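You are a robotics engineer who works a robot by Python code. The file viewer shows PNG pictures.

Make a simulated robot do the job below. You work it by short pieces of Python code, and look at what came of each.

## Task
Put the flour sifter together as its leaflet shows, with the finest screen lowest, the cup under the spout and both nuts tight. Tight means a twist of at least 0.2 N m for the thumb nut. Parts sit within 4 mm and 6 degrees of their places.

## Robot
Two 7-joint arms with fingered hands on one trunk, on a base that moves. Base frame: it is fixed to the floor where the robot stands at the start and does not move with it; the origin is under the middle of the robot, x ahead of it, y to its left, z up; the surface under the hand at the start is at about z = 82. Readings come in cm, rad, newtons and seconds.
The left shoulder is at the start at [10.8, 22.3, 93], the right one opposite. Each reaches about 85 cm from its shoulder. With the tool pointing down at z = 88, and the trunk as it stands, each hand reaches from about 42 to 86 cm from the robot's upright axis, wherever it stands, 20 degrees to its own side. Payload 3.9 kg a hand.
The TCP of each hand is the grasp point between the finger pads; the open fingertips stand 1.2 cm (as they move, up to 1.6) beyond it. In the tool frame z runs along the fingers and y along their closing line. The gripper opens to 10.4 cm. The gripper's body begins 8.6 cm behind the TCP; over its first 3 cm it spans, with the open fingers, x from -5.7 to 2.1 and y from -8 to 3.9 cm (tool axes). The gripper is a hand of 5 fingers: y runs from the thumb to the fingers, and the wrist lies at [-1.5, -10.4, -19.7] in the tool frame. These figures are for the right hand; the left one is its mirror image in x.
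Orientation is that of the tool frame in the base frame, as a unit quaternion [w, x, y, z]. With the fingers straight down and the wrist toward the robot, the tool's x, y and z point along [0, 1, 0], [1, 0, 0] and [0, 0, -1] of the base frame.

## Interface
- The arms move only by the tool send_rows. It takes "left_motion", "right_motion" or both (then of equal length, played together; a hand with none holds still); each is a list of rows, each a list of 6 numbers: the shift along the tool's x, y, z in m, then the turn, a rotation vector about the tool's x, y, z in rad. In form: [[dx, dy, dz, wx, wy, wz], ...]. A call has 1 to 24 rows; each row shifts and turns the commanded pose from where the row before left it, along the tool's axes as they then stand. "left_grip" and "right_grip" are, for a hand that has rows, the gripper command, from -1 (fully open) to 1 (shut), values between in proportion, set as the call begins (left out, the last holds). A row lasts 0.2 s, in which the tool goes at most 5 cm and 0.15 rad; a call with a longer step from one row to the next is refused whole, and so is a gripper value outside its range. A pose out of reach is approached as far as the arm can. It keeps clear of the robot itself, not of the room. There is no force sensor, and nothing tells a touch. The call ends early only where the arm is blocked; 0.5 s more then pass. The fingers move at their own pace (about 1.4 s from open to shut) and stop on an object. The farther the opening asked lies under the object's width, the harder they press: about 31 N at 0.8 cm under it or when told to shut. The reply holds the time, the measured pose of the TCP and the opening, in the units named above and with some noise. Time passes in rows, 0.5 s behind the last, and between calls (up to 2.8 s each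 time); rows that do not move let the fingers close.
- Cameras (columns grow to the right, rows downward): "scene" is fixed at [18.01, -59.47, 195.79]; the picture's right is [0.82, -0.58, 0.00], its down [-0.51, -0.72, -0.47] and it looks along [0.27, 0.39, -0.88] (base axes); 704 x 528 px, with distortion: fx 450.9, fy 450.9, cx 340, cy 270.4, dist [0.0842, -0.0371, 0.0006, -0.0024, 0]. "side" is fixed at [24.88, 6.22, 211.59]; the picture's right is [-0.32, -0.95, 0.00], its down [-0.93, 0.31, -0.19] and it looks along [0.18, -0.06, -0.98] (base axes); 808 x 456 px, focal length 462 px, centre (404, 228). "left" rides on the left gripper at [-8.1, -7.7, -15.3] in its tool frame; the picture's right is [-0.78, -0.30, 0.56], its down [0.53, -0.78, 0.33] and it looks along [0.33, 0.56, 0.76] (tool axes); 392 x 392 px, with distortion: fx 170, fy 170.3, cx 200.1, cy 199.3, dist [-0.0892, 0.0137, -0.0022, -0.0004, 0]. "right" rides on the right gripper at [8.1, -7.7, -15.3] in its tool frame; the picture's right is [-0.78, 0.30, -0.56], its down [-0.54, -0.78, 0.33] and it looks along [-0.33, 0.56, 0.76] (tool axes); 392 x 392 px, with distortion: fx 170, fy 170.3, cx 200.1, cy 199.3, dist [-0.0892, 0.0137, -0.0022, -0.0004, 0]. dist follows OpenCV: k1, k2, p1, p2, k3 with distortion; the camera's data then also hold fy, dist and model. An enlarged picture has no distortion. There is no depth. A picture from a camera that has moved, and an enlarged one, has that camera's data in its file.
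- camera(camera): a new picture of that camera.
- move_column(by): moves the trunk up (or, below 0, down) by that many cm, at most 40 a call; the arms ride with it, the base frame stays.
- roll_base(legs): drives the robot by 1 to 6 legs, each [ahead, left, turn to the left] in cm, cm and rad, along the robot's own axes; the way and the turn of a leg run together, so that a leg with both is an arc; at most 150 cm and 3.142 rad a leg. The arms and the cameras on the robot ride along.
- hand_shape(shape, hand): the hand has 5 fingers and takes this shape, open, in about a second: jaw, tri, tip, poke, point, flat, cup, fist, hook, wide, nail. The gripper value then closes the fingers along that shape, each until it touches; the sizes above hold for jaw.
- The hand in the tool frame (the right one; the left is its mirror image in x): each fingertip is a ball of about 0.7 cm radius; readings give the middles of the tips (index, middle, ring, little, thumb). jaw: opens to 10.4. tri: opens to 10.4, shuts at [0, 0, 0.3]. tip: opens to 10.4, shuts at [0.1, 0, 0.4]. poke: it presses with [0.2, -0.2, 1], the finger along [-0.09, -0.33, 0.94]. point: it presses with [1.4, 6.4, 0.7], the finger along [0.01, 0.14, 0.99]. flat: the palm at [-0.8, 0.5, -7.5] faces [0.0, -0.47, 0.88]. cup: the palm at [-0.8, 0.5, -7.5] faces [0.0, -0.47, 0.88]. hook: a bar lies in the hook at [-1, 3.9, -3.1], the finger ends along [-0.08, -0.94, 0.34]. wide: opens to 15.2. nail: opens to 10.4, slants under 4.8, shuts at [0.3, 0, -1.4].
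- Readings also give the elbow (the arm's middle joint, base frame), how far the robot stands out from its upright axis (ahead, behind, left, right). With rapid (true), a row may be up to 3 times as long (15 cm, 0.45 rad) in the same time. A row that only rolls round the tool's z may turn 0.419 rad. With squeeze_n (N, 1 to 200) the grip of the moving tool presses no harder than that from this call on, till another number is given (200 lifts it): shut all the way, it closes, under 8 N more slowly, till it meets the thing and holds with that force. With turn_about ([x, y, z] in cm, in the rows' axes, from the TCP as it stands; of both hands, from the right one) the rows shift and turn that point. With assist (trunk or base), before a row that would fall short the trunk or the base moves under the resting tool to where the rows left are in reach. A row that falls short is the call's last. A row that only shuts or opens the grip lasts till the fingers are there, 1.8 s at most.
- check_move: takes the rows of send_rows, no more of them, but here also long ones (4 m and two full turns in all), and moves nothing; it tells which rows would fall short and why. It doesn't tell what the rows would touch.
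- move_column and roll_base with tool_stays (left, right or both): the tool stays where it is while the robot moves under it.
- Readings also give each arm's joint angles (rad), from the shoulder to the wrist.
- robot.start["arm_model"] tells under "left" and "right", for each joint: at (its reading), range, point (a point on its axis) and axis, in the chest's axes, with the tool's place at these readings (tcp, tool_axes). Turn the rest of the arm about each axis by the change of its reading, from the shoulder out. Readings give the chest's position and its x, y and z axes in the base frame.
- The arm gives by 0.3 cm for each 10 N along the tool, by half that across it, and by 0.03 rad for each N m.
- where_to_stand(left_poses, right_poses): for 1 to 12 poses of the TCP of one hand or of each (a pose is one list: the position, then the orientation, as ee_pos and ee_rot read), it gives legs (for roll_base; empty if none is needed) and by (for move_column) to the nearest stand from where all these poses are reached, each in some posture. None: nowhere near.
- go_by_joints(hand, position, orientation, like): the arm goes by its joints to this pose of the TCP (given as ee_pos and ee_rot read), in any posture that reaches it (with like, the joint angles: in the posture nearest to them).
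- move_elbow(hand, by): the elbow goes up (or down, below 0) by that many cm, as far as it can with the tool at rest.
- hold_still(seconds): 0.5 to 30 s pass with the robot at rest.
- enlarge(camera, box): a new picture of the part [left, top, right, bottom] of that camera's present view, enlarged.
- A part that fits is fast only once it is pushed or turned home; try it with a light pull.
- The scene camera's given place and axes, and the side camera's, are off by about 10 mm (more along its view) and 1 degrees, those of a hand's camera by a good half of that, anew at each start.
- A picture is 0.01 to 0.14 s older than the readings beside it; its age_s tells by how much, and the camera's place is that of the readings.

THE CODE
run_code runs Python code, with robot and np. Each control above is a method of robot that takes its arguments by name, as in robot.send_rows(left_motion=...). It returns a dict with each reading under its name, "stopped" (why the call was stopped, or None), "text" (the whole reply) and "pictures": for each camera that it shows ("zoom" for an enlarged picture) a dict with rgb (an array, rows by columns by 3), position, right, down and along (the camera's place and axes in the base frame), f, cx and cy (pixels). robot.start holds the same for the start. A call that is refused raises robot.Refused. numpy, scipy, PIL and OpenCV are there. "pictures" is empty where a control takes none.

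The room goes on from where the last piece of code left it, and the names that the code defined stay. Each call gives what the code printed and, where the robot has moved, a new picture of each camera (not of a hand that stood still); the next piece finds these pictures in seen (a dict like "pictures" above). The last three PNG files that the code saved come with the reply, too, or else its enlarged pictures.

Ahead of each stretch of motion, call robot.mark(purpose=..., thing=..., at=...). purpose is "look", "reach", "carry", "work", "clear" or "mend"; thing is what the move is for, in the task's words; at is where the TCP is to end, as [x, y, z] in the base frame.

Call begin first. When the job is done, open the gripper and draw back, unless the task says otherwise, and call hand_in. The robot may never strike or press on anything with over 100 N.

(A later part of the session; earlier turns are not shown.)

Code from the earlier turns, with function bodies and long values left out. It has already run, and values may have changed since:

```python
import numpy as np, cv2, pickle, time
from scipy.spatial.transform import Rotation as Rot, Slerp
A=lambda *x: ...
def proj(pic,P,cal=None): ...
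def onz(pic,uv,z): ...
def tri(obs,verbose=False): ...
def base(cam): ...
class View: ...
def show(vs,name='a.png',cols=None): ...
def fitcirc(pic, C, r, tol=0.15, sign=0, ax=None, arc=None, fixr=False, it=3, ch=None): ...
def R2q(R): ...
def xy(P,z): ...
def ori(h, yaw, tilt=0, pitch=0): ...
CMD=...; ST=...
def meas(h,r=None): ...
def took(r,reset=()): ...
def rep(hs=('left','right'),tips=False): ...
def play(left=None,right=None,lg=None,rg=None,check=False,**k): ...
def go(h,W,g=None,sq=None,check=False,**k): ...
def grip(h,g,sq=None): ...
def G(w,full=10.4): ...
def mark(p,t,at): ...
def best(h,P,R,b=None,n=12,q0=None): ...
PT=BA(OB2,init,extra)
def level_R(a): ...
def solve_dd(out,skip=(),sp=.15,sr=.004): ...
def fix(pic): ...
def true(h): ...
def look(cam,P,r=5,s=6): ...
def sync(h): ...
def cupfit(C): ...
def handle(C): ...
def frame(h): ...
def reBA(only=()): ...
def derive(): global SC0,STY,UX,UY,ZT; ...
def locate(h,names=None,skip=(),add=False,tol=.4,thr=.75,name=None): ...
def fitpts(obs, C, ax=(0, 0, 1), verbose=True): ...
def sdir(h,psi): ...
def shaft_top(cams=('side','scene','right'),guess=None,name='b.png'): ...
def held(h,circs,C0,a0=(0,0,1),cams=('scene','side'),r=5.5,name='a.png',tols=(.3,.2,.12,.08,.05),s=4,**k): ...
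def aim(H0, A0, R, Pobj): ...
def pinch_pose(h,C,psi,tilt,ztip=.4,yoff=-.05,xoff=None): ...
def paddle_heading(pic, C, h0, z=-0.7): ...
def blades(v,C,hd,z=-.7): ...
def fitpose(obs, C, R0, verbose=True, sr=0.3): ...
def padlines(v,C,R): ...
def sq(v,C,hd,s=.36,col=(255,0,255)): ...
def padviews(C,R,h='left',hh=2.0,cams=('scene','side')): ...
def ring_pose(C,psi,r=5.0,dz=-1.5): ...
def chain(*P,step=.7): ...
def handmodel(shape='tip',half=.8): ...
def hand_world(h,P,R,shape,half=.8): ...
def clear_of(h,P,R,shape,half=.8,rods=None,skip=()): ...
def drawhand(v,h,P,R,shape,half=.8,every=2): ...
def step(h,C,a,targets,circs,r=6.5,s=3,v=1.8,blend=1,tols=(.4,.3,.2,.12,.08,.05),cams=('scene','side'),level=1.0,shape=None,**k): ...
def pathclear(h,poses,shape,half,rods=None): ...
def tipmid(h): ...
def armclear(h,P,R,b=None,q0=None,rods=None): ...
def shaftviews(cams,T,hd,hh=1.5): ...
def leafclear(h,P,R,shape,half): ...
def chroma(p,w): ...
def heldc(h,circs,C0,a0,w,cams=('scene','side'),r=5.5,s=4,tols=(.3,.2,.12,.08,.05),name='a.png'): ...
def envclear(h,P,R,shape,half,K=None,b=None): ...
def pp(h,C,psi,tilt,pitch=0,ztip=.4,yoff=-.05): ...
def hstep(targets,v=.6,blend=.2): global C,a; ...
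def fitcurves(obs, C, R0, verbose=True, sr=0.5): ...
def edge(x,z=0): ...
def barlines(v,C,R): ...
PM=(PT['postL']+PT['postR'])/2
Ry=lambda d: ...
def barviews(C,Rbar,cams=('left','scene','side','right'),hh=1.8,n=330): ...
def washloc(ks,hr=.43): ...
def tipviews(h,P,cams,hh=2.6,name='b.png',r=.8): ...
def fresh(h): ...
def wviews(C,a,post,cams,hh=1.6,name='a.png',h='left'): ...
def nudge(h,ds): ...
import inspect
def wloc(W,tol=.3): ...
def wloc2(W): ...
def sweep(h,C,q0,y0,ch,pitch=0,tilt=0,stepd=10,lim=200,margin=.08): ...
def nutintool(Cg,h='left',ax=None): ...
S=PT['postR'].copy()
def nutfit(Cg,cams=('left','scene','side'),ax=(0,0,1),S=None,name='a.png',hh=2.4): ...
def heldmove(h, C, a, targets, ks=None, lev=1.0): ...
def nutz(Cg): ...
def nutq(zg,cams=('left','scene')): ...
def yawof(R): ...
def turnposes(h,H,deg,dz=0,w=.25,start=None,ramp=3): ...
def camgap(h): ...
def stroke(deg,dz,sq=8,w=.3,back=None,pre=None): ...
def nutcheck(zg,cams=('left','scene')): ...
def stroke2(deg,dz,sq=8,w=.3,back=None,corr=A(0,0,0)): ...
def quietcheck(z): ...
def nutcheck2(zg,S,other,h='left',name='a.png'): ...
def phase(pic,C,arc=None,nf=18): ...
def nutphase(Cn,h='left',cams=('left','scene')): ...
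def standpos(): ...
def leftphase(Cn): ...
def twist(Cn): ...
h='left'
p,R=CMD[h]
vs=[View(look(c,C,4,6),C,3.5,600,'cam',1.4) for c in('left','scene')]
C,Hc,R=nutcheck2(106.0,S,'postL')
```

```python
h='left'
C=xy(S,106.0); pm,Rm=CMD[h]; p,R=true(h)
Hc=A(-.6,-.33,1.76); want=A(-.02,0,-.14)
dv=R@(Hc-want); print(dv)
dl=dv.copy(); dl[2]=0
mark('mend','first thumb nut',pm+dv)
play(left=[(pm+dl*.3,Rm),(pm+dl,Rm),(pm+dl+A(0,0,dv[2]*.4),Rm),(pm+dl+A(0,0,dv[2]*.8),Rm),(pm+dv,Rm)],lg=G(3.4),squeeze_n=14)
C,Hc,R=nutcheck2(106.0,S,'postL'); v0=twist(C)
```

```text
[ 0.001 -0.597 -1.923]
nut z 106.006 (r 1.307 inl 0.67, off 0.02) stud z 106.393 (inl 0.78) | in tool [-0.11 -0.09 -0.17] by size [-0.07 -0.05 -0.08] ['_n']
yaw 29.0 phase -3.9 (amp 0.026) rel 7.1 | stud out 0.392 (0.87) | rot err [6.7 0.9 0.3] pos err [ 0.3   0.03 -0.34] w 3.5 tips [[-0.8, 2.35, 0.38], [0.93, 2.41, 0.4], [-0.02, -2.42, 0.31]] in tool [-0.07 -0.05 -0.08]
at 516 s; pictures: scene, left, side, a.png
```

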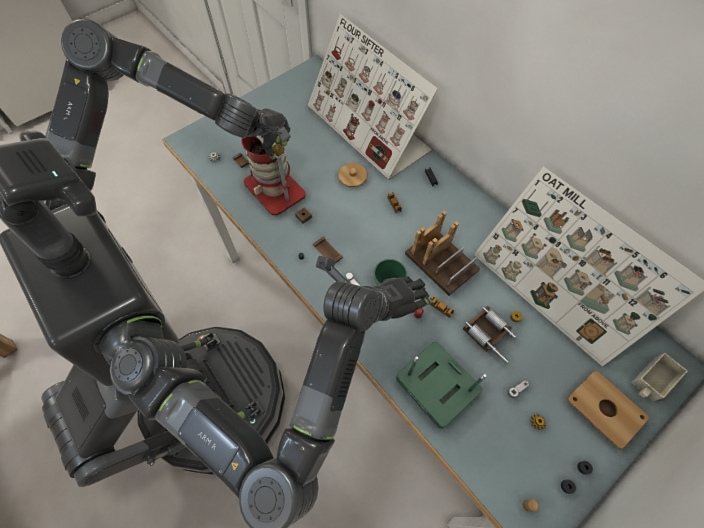

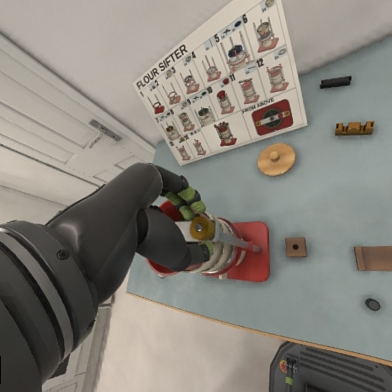

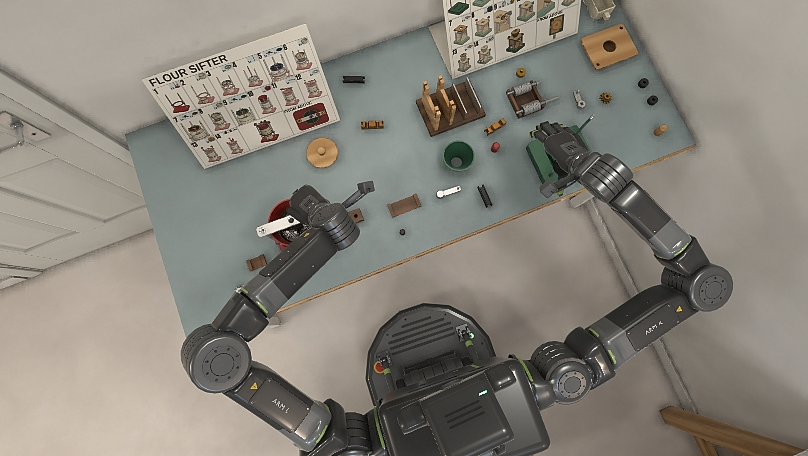

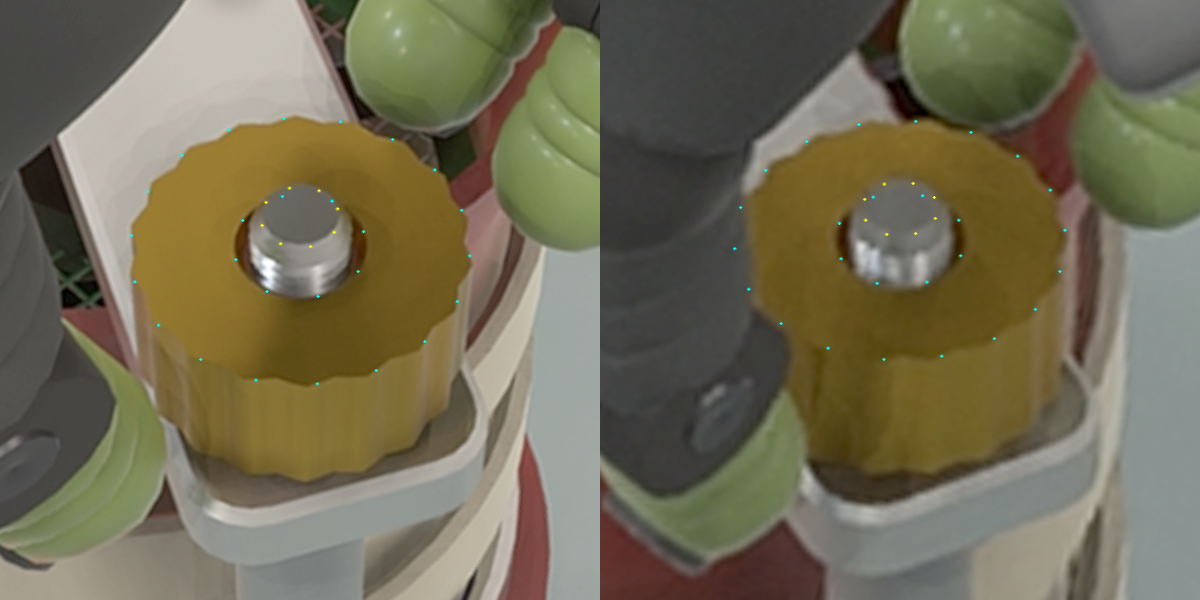

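```python
h='left'; Hn=A(-.07,-.03,0)
mark('work','first thumb nut',CMD[h][0])
play(left=[CMD[h]]*2+turnposes(h,Hn,-12,0,.08,ramp=2),lg=1,squeeze_n=14); v1=twist(C)
tp=A(ST['r'][h+'_fingertips'])
if ST['r'][h+'_width']>1.7:
    play(left=turnposes(h,Hn,-12,0,.08,ramp=2)); v2=twist(C)
print(standpos()[1]); show([v0,v1,v2],'a.png')
```

```text
yaw 17.0 phase -4.6 (amp 0.026) rel 18.3 | stud out 0.383 (0.82) | rot err [6.7 0.5 1.5] pos err [ 0.15  0.25 -0.14] w 1.89 tips [[-0.94, 1.54, 0.34], [0.96, 1.36, 0.34], [-0.3, -1.89, 0.25]] in tool [-0.18 -0.01 -0.09]
yaw 5.4 phase -4.9 (amp 0.026) rel 9.7 | stud out 0.387 (0.81) | rot err [ 8.4 -0.4  7.6] pos err [ 0.29  0.48 -0.16] w 1.96 tips [[-0.79, 1.69, 0.48], [0.91, 1.24, 0.29], [-0.1, -1.83, 0.23]] in tool [-0.35 -0.02 -0.14]
('postL', 'side', [-0.01, -0.0], np.float64(0.3), 0.94)
at 520 s; pictures: scene, left, side, a.png
```

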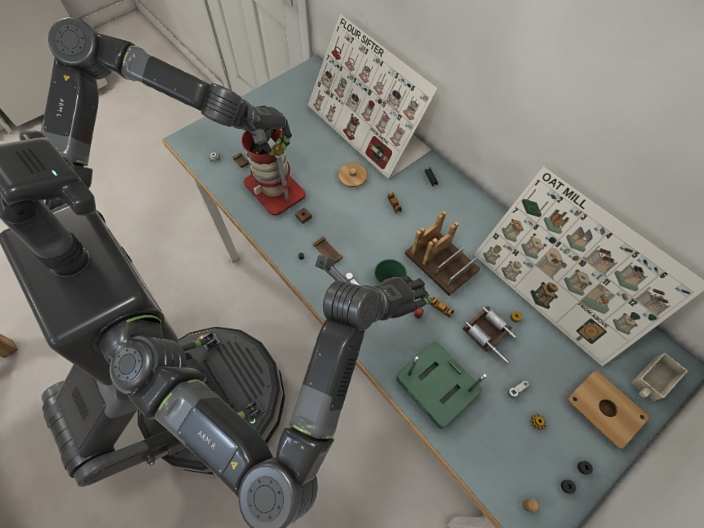

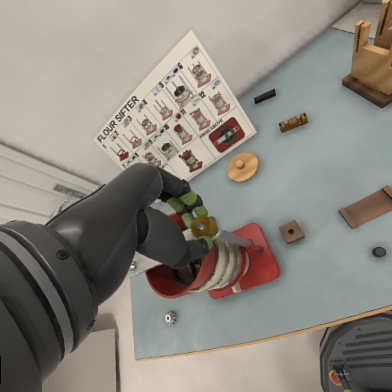

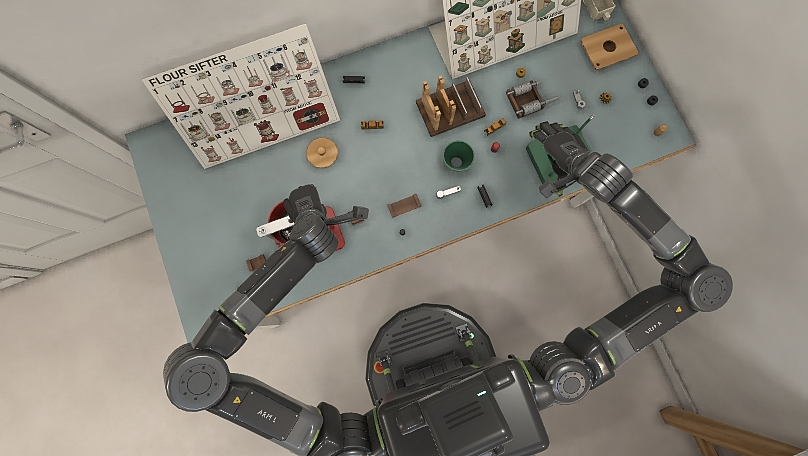

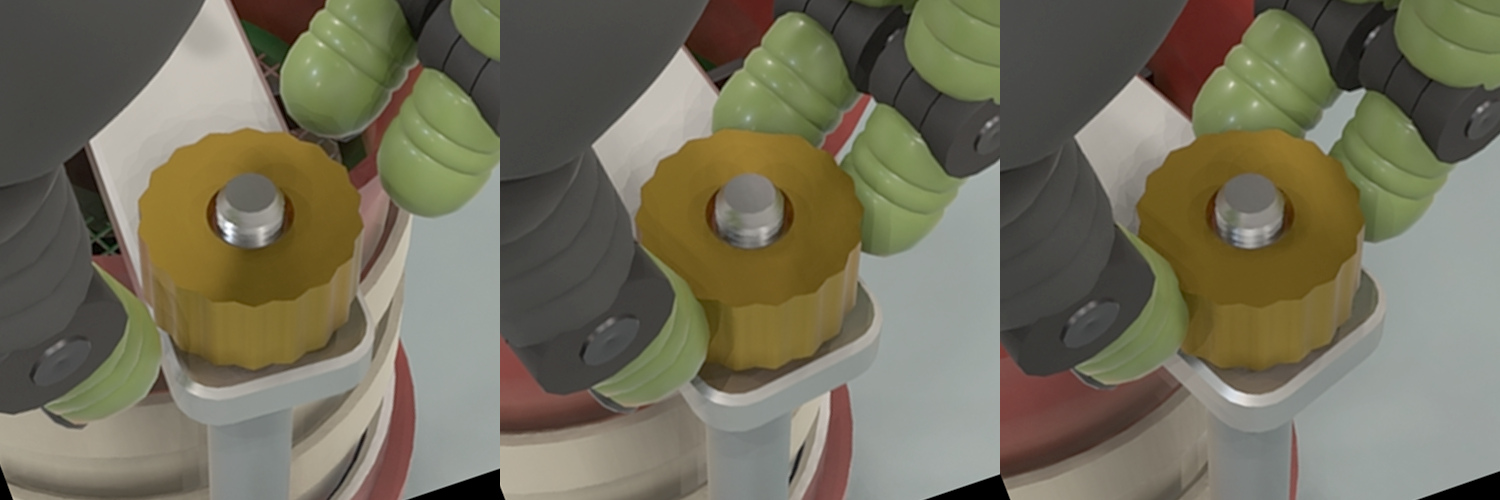

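```python
h='left'
p,R=CMD[h]
mark('clear','first thumb nut',p+A(0,0,6))
e0=Rot.from_matrix(meas(h)[1]@R.T).as_rotvec()*1000; p0=meas(h)[0]
grip(h,G(3.8),14); v3=twist(C)
e1=Rot.from_matrix(meas(h)[1]@R.T).as_rotvec()*1000; print('spring-back',e1-e0,meas(h)[0]-p0)
print(nutphase(C))
# plan the trip for nut 2 and the crank
for k in('nut2','crank','knob','cap'): print(k,PT[k])
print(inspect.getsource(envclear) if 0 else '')
import dis
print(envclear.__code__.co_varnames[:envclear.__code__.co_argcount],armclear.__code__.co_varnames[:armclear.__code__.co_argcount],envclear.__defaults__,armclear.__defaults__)
vs=[View(look(c,A(68,-45,84),32,2),A(68,-45,83),32,900,'top',1.3).grid(10) for c in('scene','side')]; show(vs,'a.png')
```

```text
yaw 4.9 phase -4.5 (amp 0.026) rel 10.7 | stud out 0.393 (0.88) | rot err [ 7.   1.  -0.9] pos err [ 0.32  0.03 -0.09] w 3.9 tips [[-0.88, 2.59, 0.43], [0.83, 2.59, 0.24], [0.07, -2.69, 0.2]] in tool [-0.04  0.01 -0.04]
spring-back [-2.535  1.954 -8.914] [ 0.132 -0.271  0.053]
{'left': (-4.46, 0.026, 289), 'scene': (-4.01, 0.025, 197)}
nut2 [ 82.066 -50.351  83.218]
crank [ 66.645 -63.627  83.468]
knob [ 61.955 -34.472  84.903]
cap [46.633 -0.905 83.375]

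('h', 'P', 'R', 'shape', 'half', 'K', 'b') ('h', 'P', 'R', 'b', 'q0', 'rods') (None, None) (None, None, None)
at 521 s; pictures: scene, left, side, a.png
```

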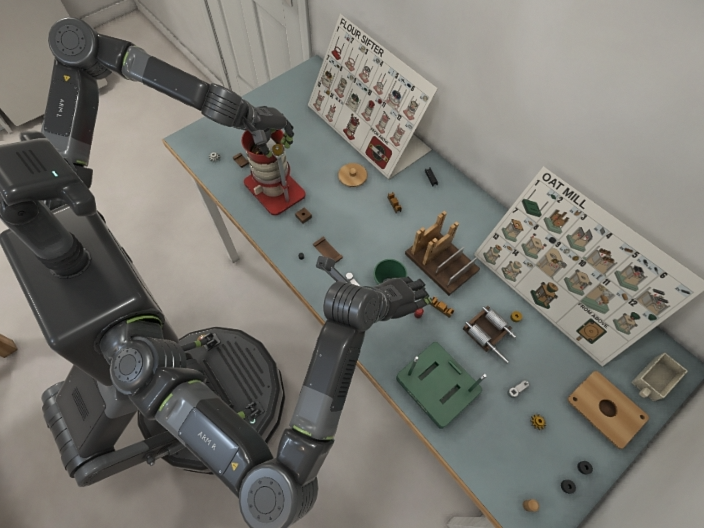

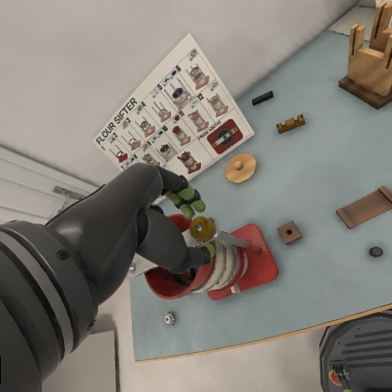

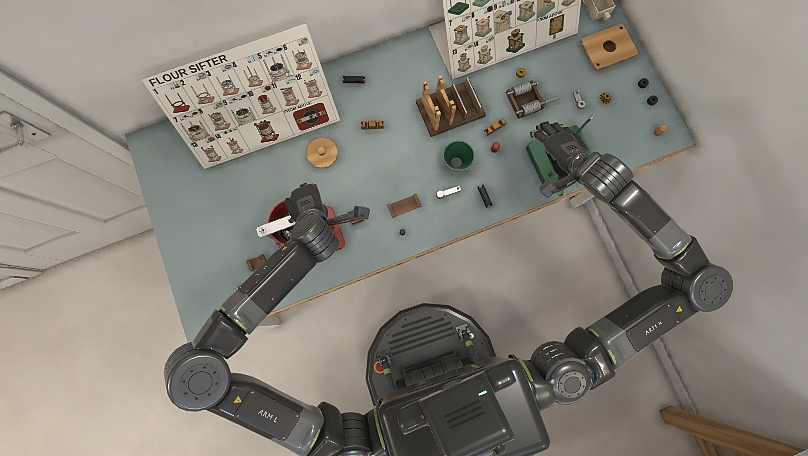

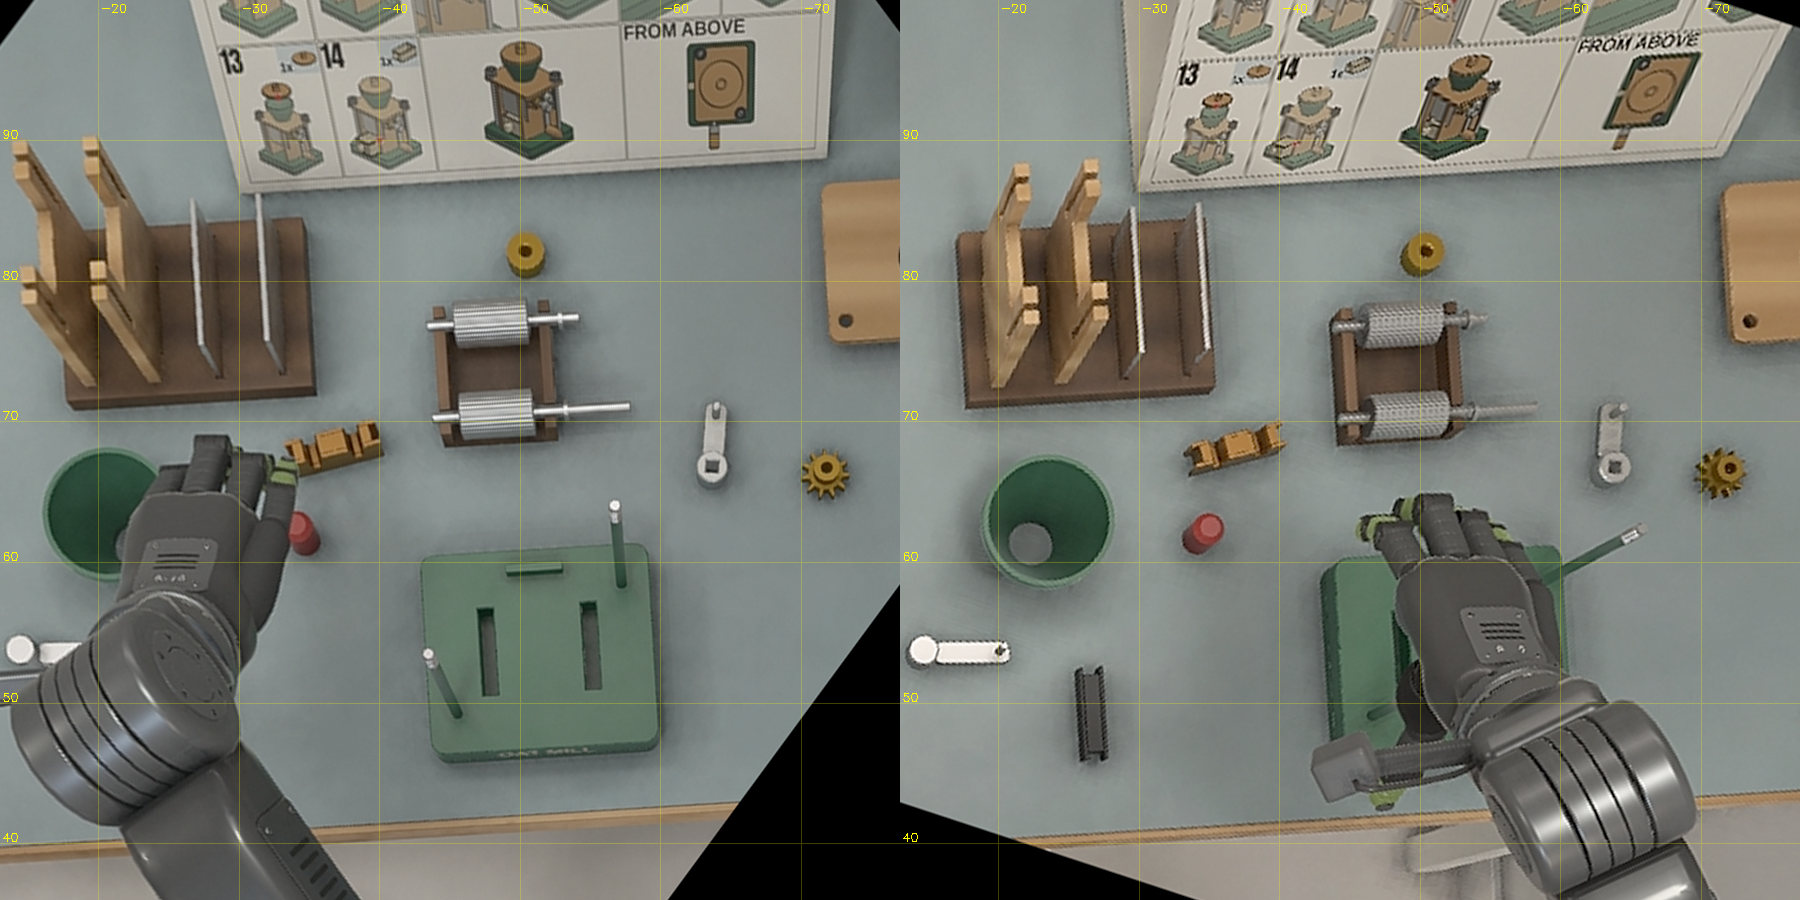

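```python
K=PT['crank']
vs=[View(look(c,K+A(2,0,0),5,6),K+A(2,0,-.5),4,600,'cam',1.3) for c in('scene','side')]+[View(look(c,K+A(2,0,0),5,6),K+A(2,0,0),4,600,'top',1.3).grid(1) for c in('scene',)]
vs+=[View(look(c,PT['knob'],4,6),PT['knob']-A(0,0,1.5),2.6,600,'cam',1.3) for c in('side',)]+[View(look(c,PT['cap'],3,6),PT['cap']-A(0,0,.7),1.6,600,'cam',1.8) for c in('scene','left')]
show(vs,'a.png',3); CV=vs
```

```text
at 521 s; pictures: a.png
```

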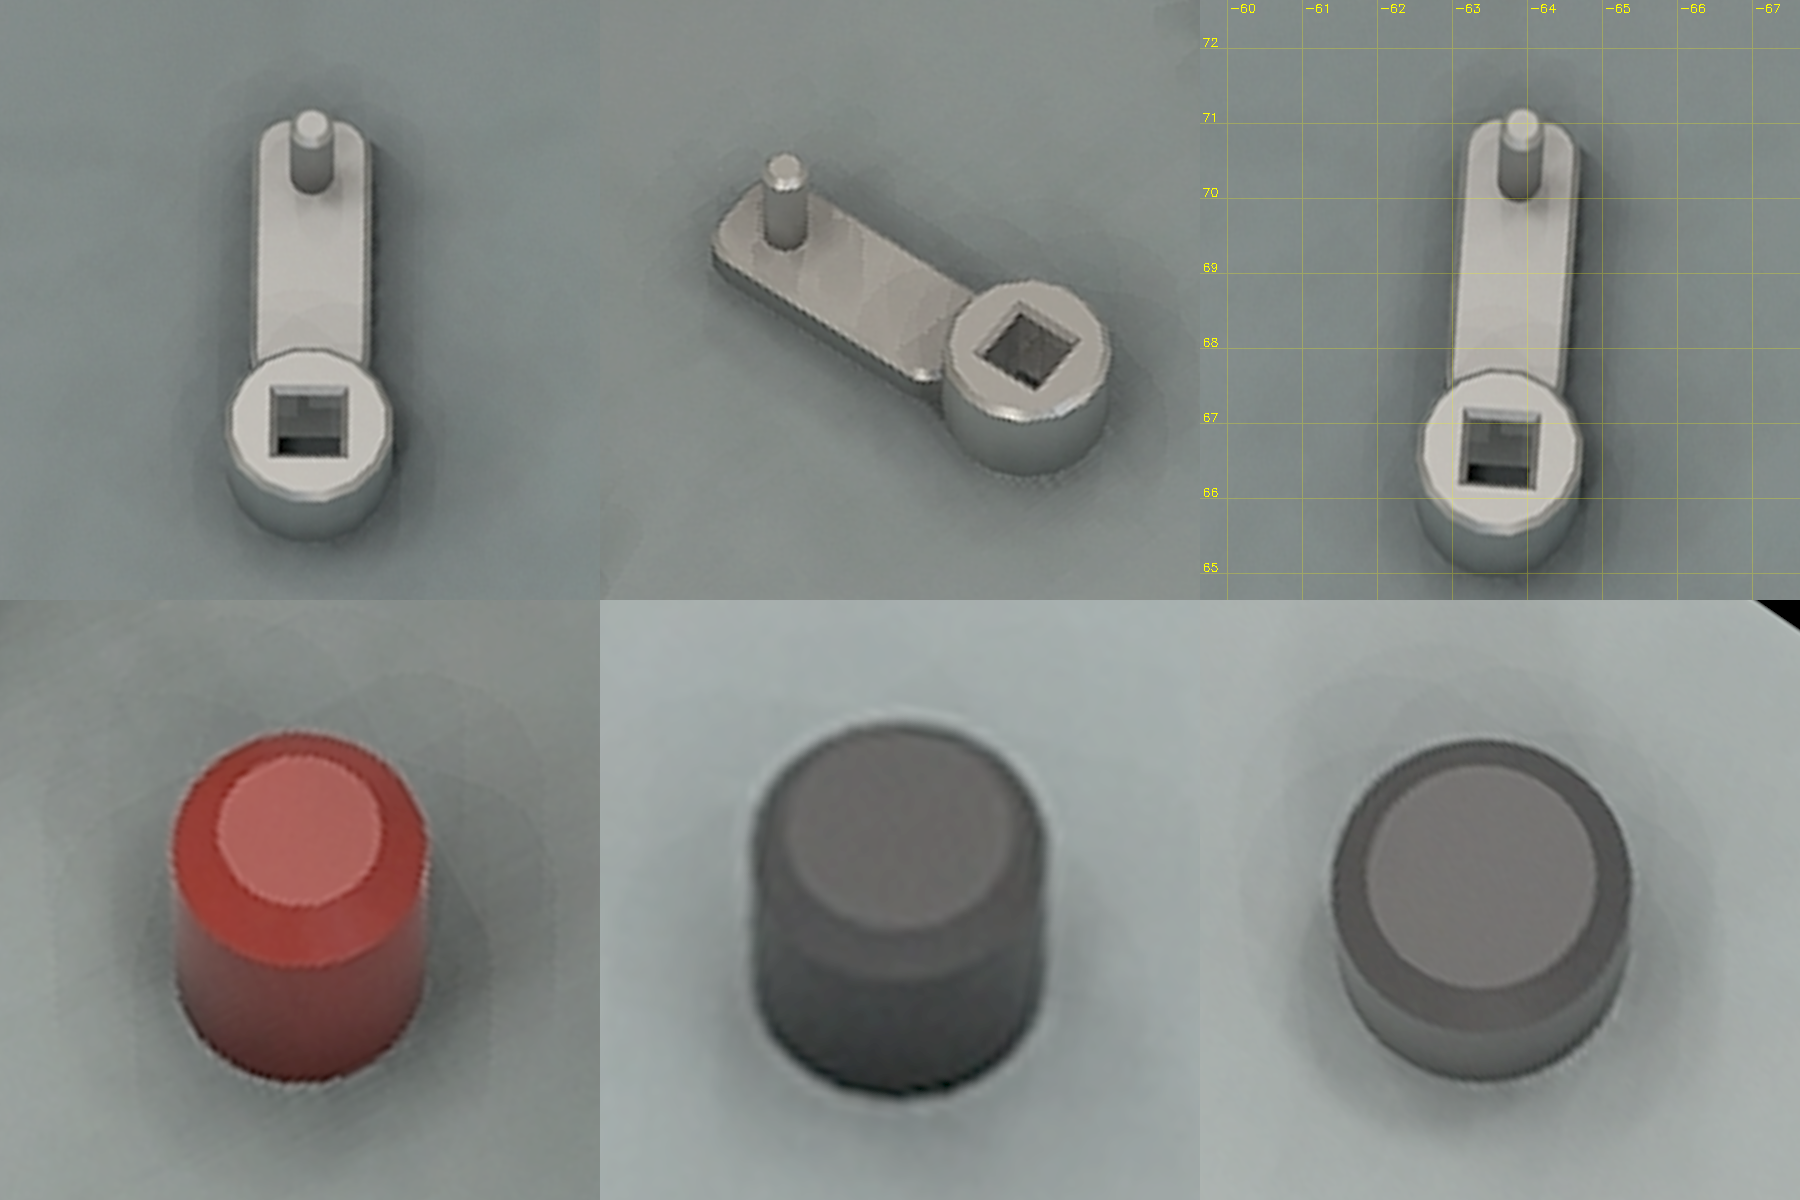

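```python
v0_,v1_=CV[0],CV[1]
t=lambda a,b: tri([v0_.obs(a),v1_.obs((b[0]-600,b[1]))],True)
pin=t((312,126),(785,166)); pinb=t((312,174),(785,232))
cs=[t((269,386),(974,352)),t((349,387),(1021,300)),t((349,458),(1082,339)),t((269,457),(1035,392))]
hub=np.mean(cs,0); print('hub',hub,'pin-hub',pin-hub,np.degrees(np.arctan2(*(pin-hub)[[1,0]])),[round(float(np.linalg.norm(cs[i]-cs[i-1])),2) for i in range(4)])
print('edge heading',np.degrees(np.arctan2(*((cs[0]+cs[1])-(cs[2]+cs[3]))[[1,0]])))
for v in (v0_,v1_):
    v.circ(hub,1.01,dots=16).circ(hub-A(0,0,.1),1.1,dots=16)
    for dz,col in((1.3,(255,0,255)),(1.5,(255,255,0))): v.circ(hub-A(0,0,dz),1.1,col,dots=16)
vr=[View(look(c,A(76,-49,84),9,6),A(76,-49,84),8,600,'cam',1.3) for c in('scene','side')]
show([v0_,v1_]+vr,'a.png',2)
```

```text
tri [ 70.623 -63.909  84.222] miss [0.016 0.016]
tri [ 70.651 -63.911  82.608] miss [0.002 0.002]
tri [ 67.163 -63.127  83.578] miss [0.006 0.006]
tri [ 67.095 -64.181  83.534] miss [0.002 0.002]
tri [ 66.1   -64.119  83.486] miss [0.001 0.001]
tri [ 66.174 -63.068  83.507] miss [0.005 0.005]
hub [ 66.633 -63.624  83.526] pin-hub [ 3.99  -0.286  0.696] -4.093742097686769 [0.99, 1.06, 1.0, 1.05]
edge heading -3.5054187342190026
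at 521 s; pictures: a.png
```

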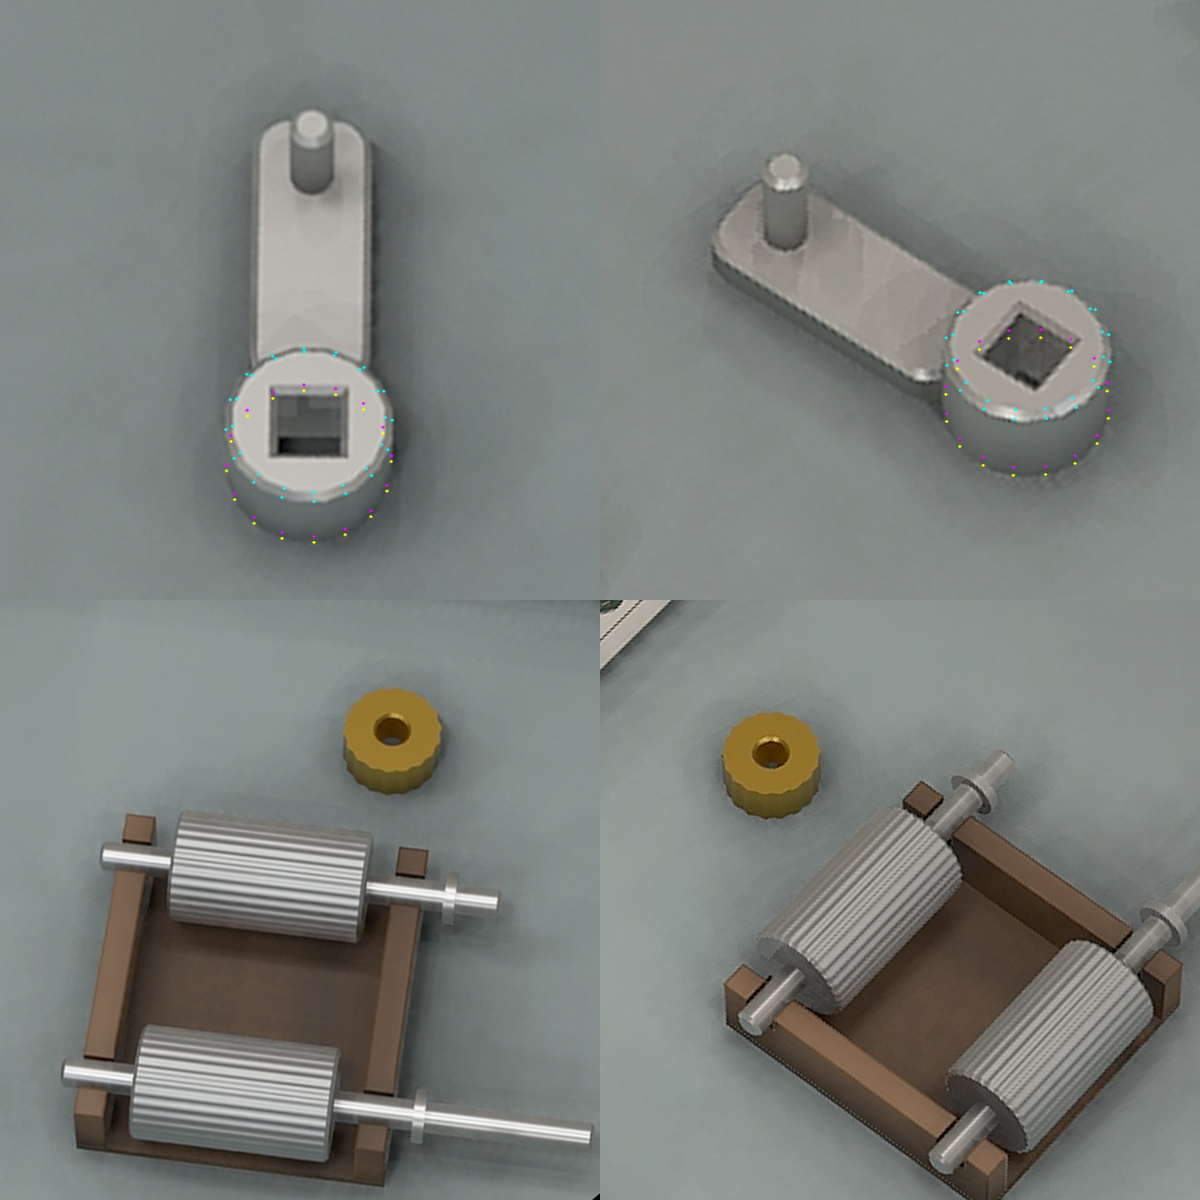

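```python
PT['crank']=A(66.635,-63.625,83.49); KH=-4.0
b=base('side'); b2=base('scene')
print('baseboard at floor',[np.round(onz(b,uv,0),1).tolist() for uv in [(602,215),(640,298),(684,400)]])
print('table right end',[np.round(onz(b,uv,82),1).tolist() for uv in [(697,145),(660,85),(620,15)]])
vs=[View(b,A(20,-70,0),110,900,'top',1.3).grid(20),View(b2,A(20,-70,0),110,900,'top',1.3).grid(20)]; show(vs,'a.png')
print(robot.where_to_stand(left_poses=[list(xy(PT['nut2'],83.3))+list(R2q(ori('left',-65)))]))
print(robot.where_to_stand(left_poses=[list(xy(PT['nut2'],83.3))+list(R2q(ori('left',-65)))],right_poses=[list(xy(PT['crank'],83.4))+list(R2q(ori('right',86)))]))
```

```text
baseboard at floor [[39.5, -96.8, 0.0], [-1.5, -98.1, 0.0], [-47.8, -98.6, 0.0]]
table right end [[44.4, -91.7, 82.0], [65.4, -89.2, 82.0], [91.0, -87.1, 82.0]]
{'stopped': None, 'text': 'legs: [[30.0, -37.5, 0.0]]\nby: -10.0', 'legs': [[30.0, -37.5, 0.0]], 'by': -10.0, 'pictures': {}}
{'stopped': None, 'text': 'legs: [[30.0, -37.5, 0.0]]\nby: -10.0', 'legs': [[30.0, -37.5, 0.0]], 'by': -10.0, 'pictures': {}}
at 521 s; pictures: scene, side, a.png
```

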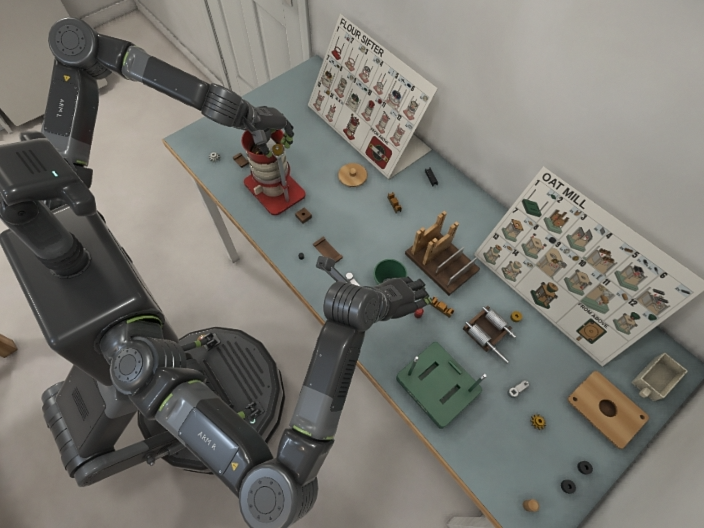

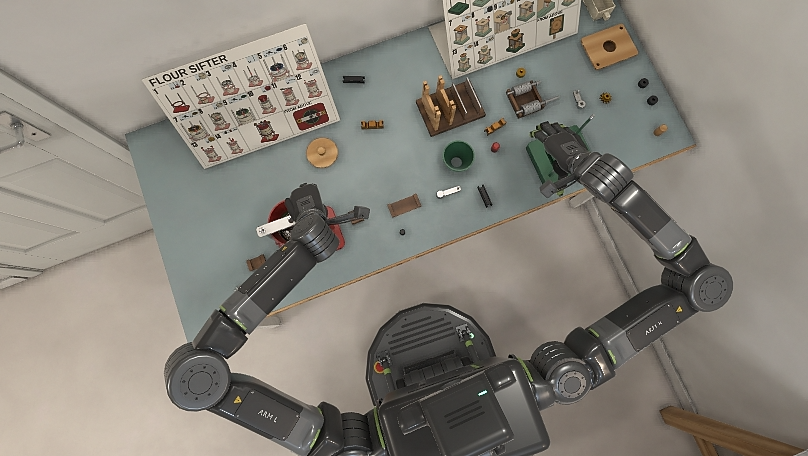

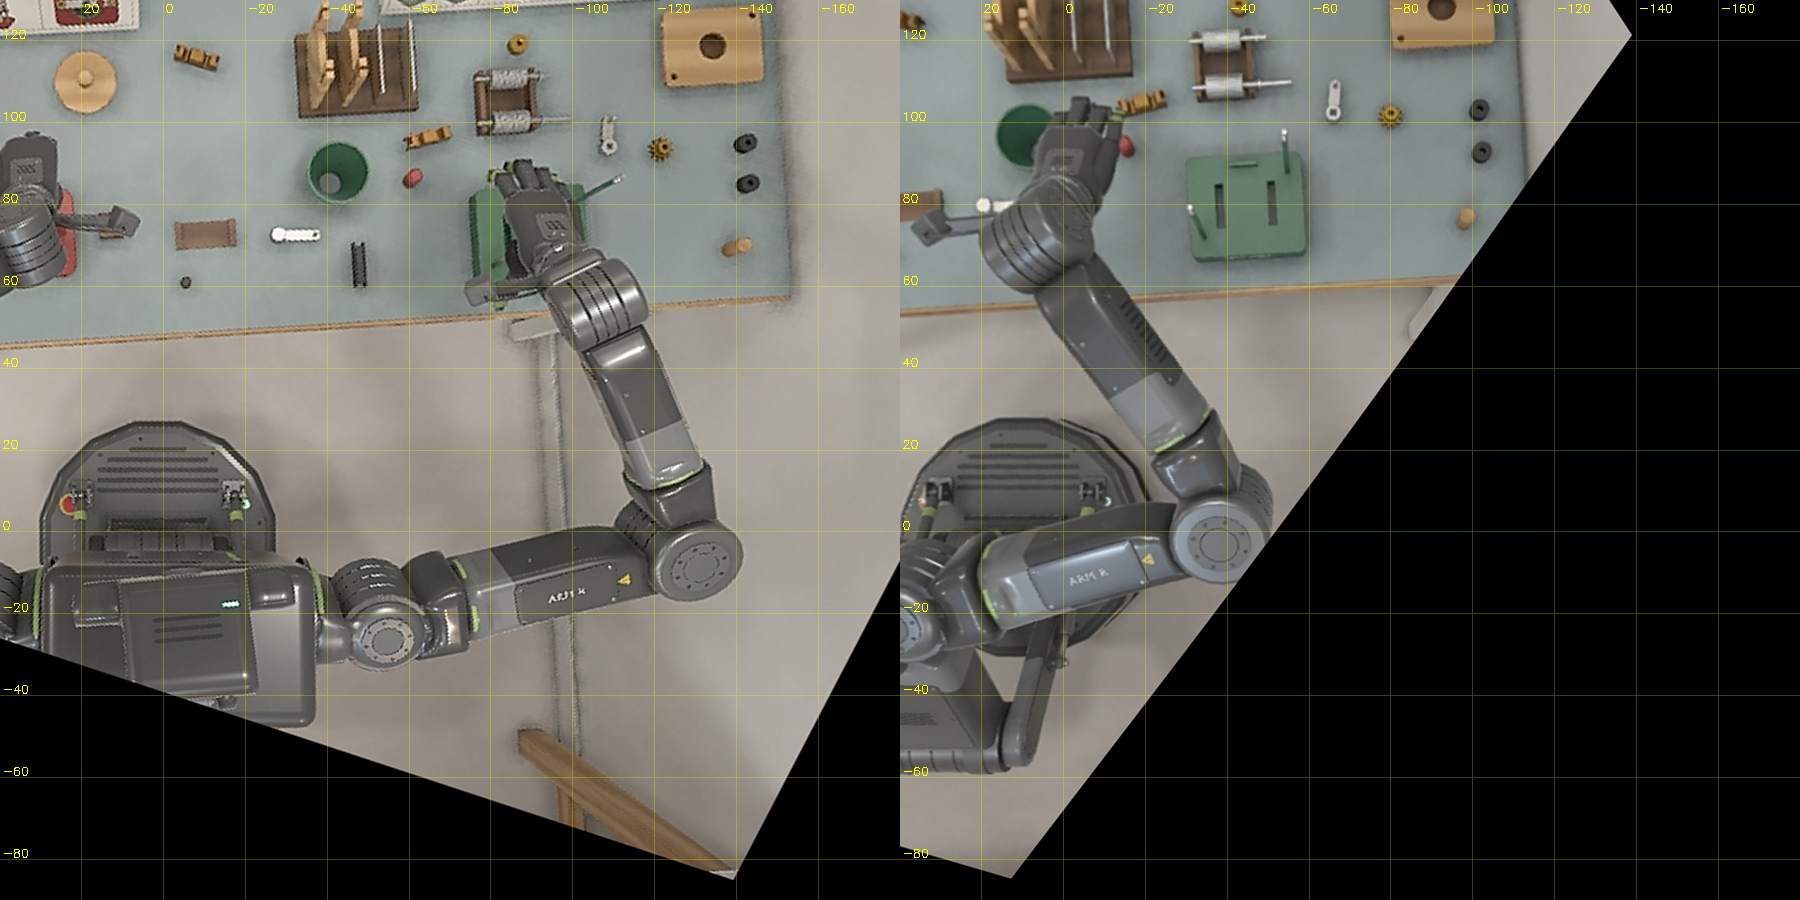

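```python
N2=PT['nut2']; K=PT['crank']
qL=A(1.46,.28,-1.72,1.79,.88,-.94,.86); qR=A(ST['r']['right_joint angles'])
for b in [(20,-20,-20),(22,-22,-20),(24,-24,-15),(24,-22,-25),(26,-22,-10),(26,-24,0),(18,-22,-30)]:
    bb=(b[0],b[1],np.radians(b[2])); print(b)
    for y in(-45,-65): print('   L',y,best('left',xy(N2,83.3),ori('left',y),bb,8,qL))
    for y in(-100,): print('   R',y,best('right',xy(K,83.4),ori('right',y),bb,10,A(1.5,.8,-1.5,1.3,-1.8,1.3,-.5)))
Nn=[]
pics=[look(c,N2,3,6) for c in('side','scene')]
N2=tri([(pc,proj(pc,fitcirc(pc,N2,.51,.1)[0])) for pc in pics],True)
print('roller axle',tri([vr[0].obs((103,256)),vr[1].obs((150,422))],True),tri([vr[0].obs((497,303)),vr[1].obs((402,160))],True))
```

```text
(20, -20, -20)
   L -45 (0.11, array([ 1.43, -0.29, -1.54,  0.21,  1.38, -0.76,  0.1 ]), array([ 55., -21., 108.]))
   L -65 None
   R -100 (0.42, array([ 1.64,  0.4 , -1.99,  1.19, -1.92,  1.58, -0.89]), array([ 40., -63., 114.]))
(22, -22, -20)
   L -45 (0.36, array([ 1.45, -0.04, -1.64,  0.73,  1.21, -0.8 ,  0.48]), array([ 61., -16., 108.]))
   L -65 (0.34, array([ 1.44, -0.07, -1.6 ,  0.56,  1.62, -0.77, -0.22]), array([ 61., -17., 108.]))
   R -100 (0.41, array([ 1.75,  0.38, -2.16,  1.33, -1.8 ,  1.53, -0.76]), array([ 42., -64., 117.]))
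(24, -24, -15)
   L -45 (0.33, array([ 1.45, -0.07, -1.65,  0.82,  1.17, -0.81,  0.53]), array([ 62., -15., 108.]))
   L -65 (0.32, array([ 1.44, -0.08, -1.62,  0.68,  1.57, -0.76, -0.15]), array([ 62., -16., 108.]))
   R -100 (0.4, array([ 1.78,  0.53, -2.16,  1.54, -1.82,  1.58, -0.62]), array([ 45., -68., 118.]))
(24, -22, -25)
   L -45 (0.55, array([ 1.46,  0.15, -1.66,  1.01,  1.07, -0.85,  0.72]), array([ 66., -14., 109.]))
   L -65 (0.57, array([ 1.42,  0.16, -1.55,  0.92,  1.36, -0.78,  0.09]), array([ 66., -13., 108.]))
   R -100 (0.41, array([ 1.75,  0.3 , -2.16,  1.33, -1.8 ,  1.52, -0.77]), array([ 42., -64., 117.]))
(26, -22, -10)
   L -45 (0.13, array([ 1.43, -0.27, -1.63,  0.64,  1.19, -0.81,  0.44]), array([ 61., -16., 108.]))
   L -65 (0.09, array([ 1.42, -0.31, -1.58,  0.45,  1.59, -0.78, -0.27]), array([ 60., -17., 108.]))
   R -100 (0.39, array([ 1.8 ,  0.75, -2.17,  1.7 , -1.89,  1.61, -0.57]), array([ 46., -69., 117.]))
(26, -24, 0)
   L -45 None
   L -65 None
   R -100 (0.32, array([ 1.8 ,  0.99, -2.17,  1.88, -1.93,  1.69, -0.47]), array([ 48., -73., 117.]))
(18, -22, -30)
   L -45 (0.61, array([ 1.46,  0.2 , -1.65,  0.81,  1.23, -0.79,  0.5 ]), array([ 62., -16., 109.]))
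   L -65 (0.59, array([ 1.46,  0.19, -1.62,  0.66,  1.65, -0.74, -0.19]), array([ 61., -16., 109.]))
   R -100 (0.42, array([ 1.57,  0.02, -1.94,  0.79, -1.93,  1.56, -1.07]), array([ 38., -58., 112.]))
tri [ 82.087 -50.358  83.185] miss [0. 0.]
tri [ 76.298 -43.565  84.   ] miss [0.031 0.031]
tri [ 77.035 -54.161  83.867] miss [0.015 0.015]
roller axle [ 76.298 -43.565  84.   ] [ 77.035 -54.161  83.867]
at 521 s; pictures: 4629_zoom.png, 4630_zoom.png
```

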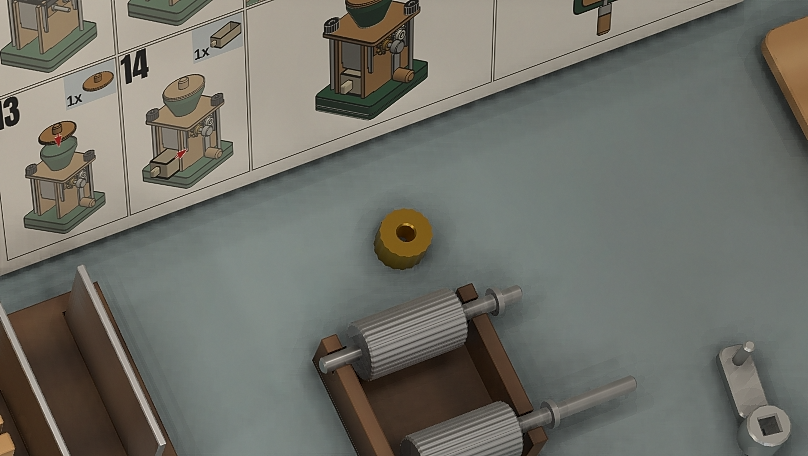

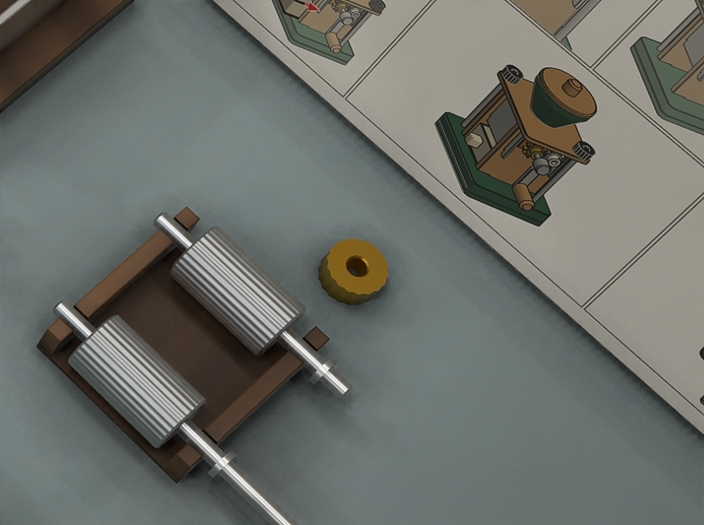

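```python
h='left'; PT['nut2']=N2.copy(); PT['nutR']=A(54.04,17.39,106.0)
p,R=CMD[h]
mark('clear','first thumb nut',A(53,15,112))
go(h,[(p+A(0,0,3),R),(A(53,15,112),ori(h,-25))],v=2.2,blend=1.5); rep([h])
mark('reach','second thumb nut',xy(N2,83.3))
took(robot.roll_base(legs=[[25.6,-18.9,np.radians(-25)]]),('left','right')); rep()
print(ST['r']['stands out'])
```

```text
left [ 53.3   15.03 111.81] err [ 0.3   0.03 -0.19] [ 6.1  1.5 -1.2] w 3.9 q [ 2.31  0.71 -1.92  1.72  1.74 -1.06  0.58] elbow [ 25.  44. 129.]
t 523.3 base [0.99, 1.75, -0.002] chest [0.25, 1.96, 114.01]
left [ 74.71 -32.17 111.8 ] err [0. 0. 0.] [0. 0. 0.] w 3.9 q [ 2.31  0.7  -1.91  1.72  1.74 -1.06  0.58] elbow [ 61.   6. 130.]
right [ 47.4  -75.89 108.81] err [0. 0. 0.] [0. 0. 0.] w 13.58 q [ 2.03  1.36 -1.52  1.92 -1.69  1.39 -2.58] elbow [  9. -76. 118.]
t 525.8 base [21.81, -21.48, -0.442] chest [21.01, -21.6, 114.02]
[58.6, 39.1, 49.4, 60.7]
at 526 s; pictures: scene, right, left, side
```

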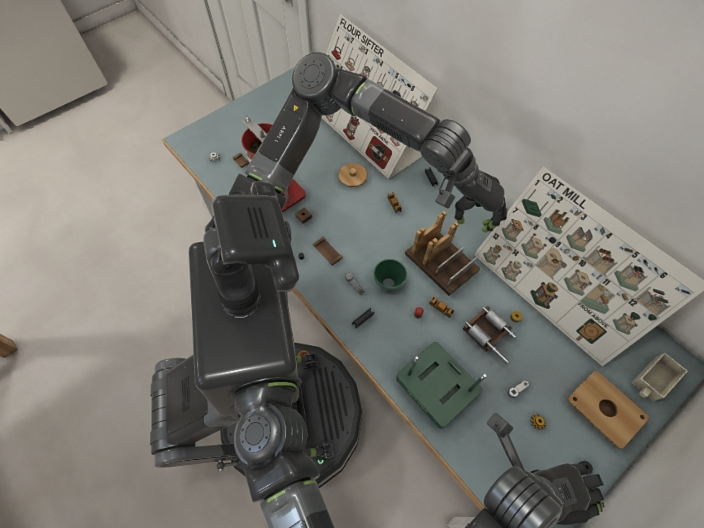

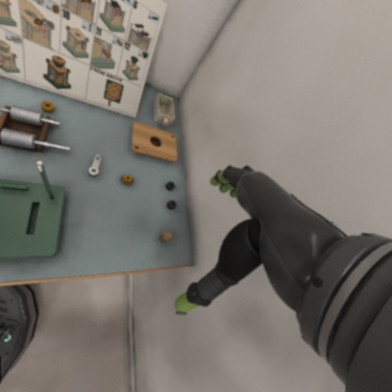

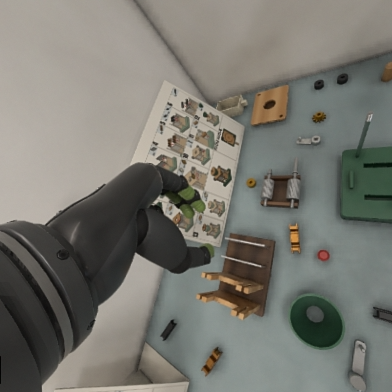

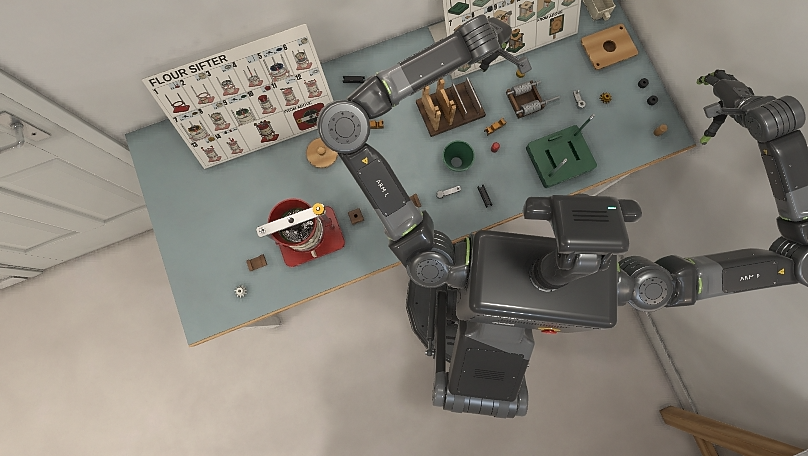

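```python
h='left'
fresh(h); good=locate(h,['nut2','knob','crank','gp1'],tol=.6)
Rn=ori(h,-55); Hn2=A(-.05,.1,.06); Pf=N2-Rn@Hn2
try: print(envclear(h,Pf,Rn,'tri',2.7))
except Exception as e: print('env',e)
X,r,Nn=hand_world(h,Pf,Rn,'tri',2.7); dr=np.hypot(X[:,0]-76.7,X[:,2]-83.95)-1.55-r; print('roller',dr.min(),Nn[dr.argmin()])
T=sync(h)
WP=[T(A(79,-44,106),Rn),T(Pf+A(-.2,.3,9),Rn),T(Pf+A(0,0,1.7),Rn)]
print(go(h,WP+[T(Pf,Rn)],check=True))
```

```text
fresh left [ 74.56 -32.15 111.71] moved [-0.15  0.02 -0.09]
left dd [0.05 0.06 0.12] [-1.6  0.   0.2] tcp off [0.05 0.04 0.12] {'nut2': 0.01, 'knob': 0.0, 'crank': 0.01}
(2.6, 'middle', array([ 1.62,  0.11, -1.99,  0.88,  1.62, -0.61,  0.34]), np.float64(0.01))
roller 0.8825080110770251 thumb
every row is in reach
left fingertips at the last pose, as now bent (base frame): [[82.9, -52.9, 83.0], [84.3, -51.9, 83.1], [83.8, -48.2, 89.0], [84.7, -47.4, 89.6], [80.6, -48.0, 83.2]]
at 526 s; pictures: scene, side, 4639_zoom.png, 4641_zoom.png, 4643_zoom.png
```

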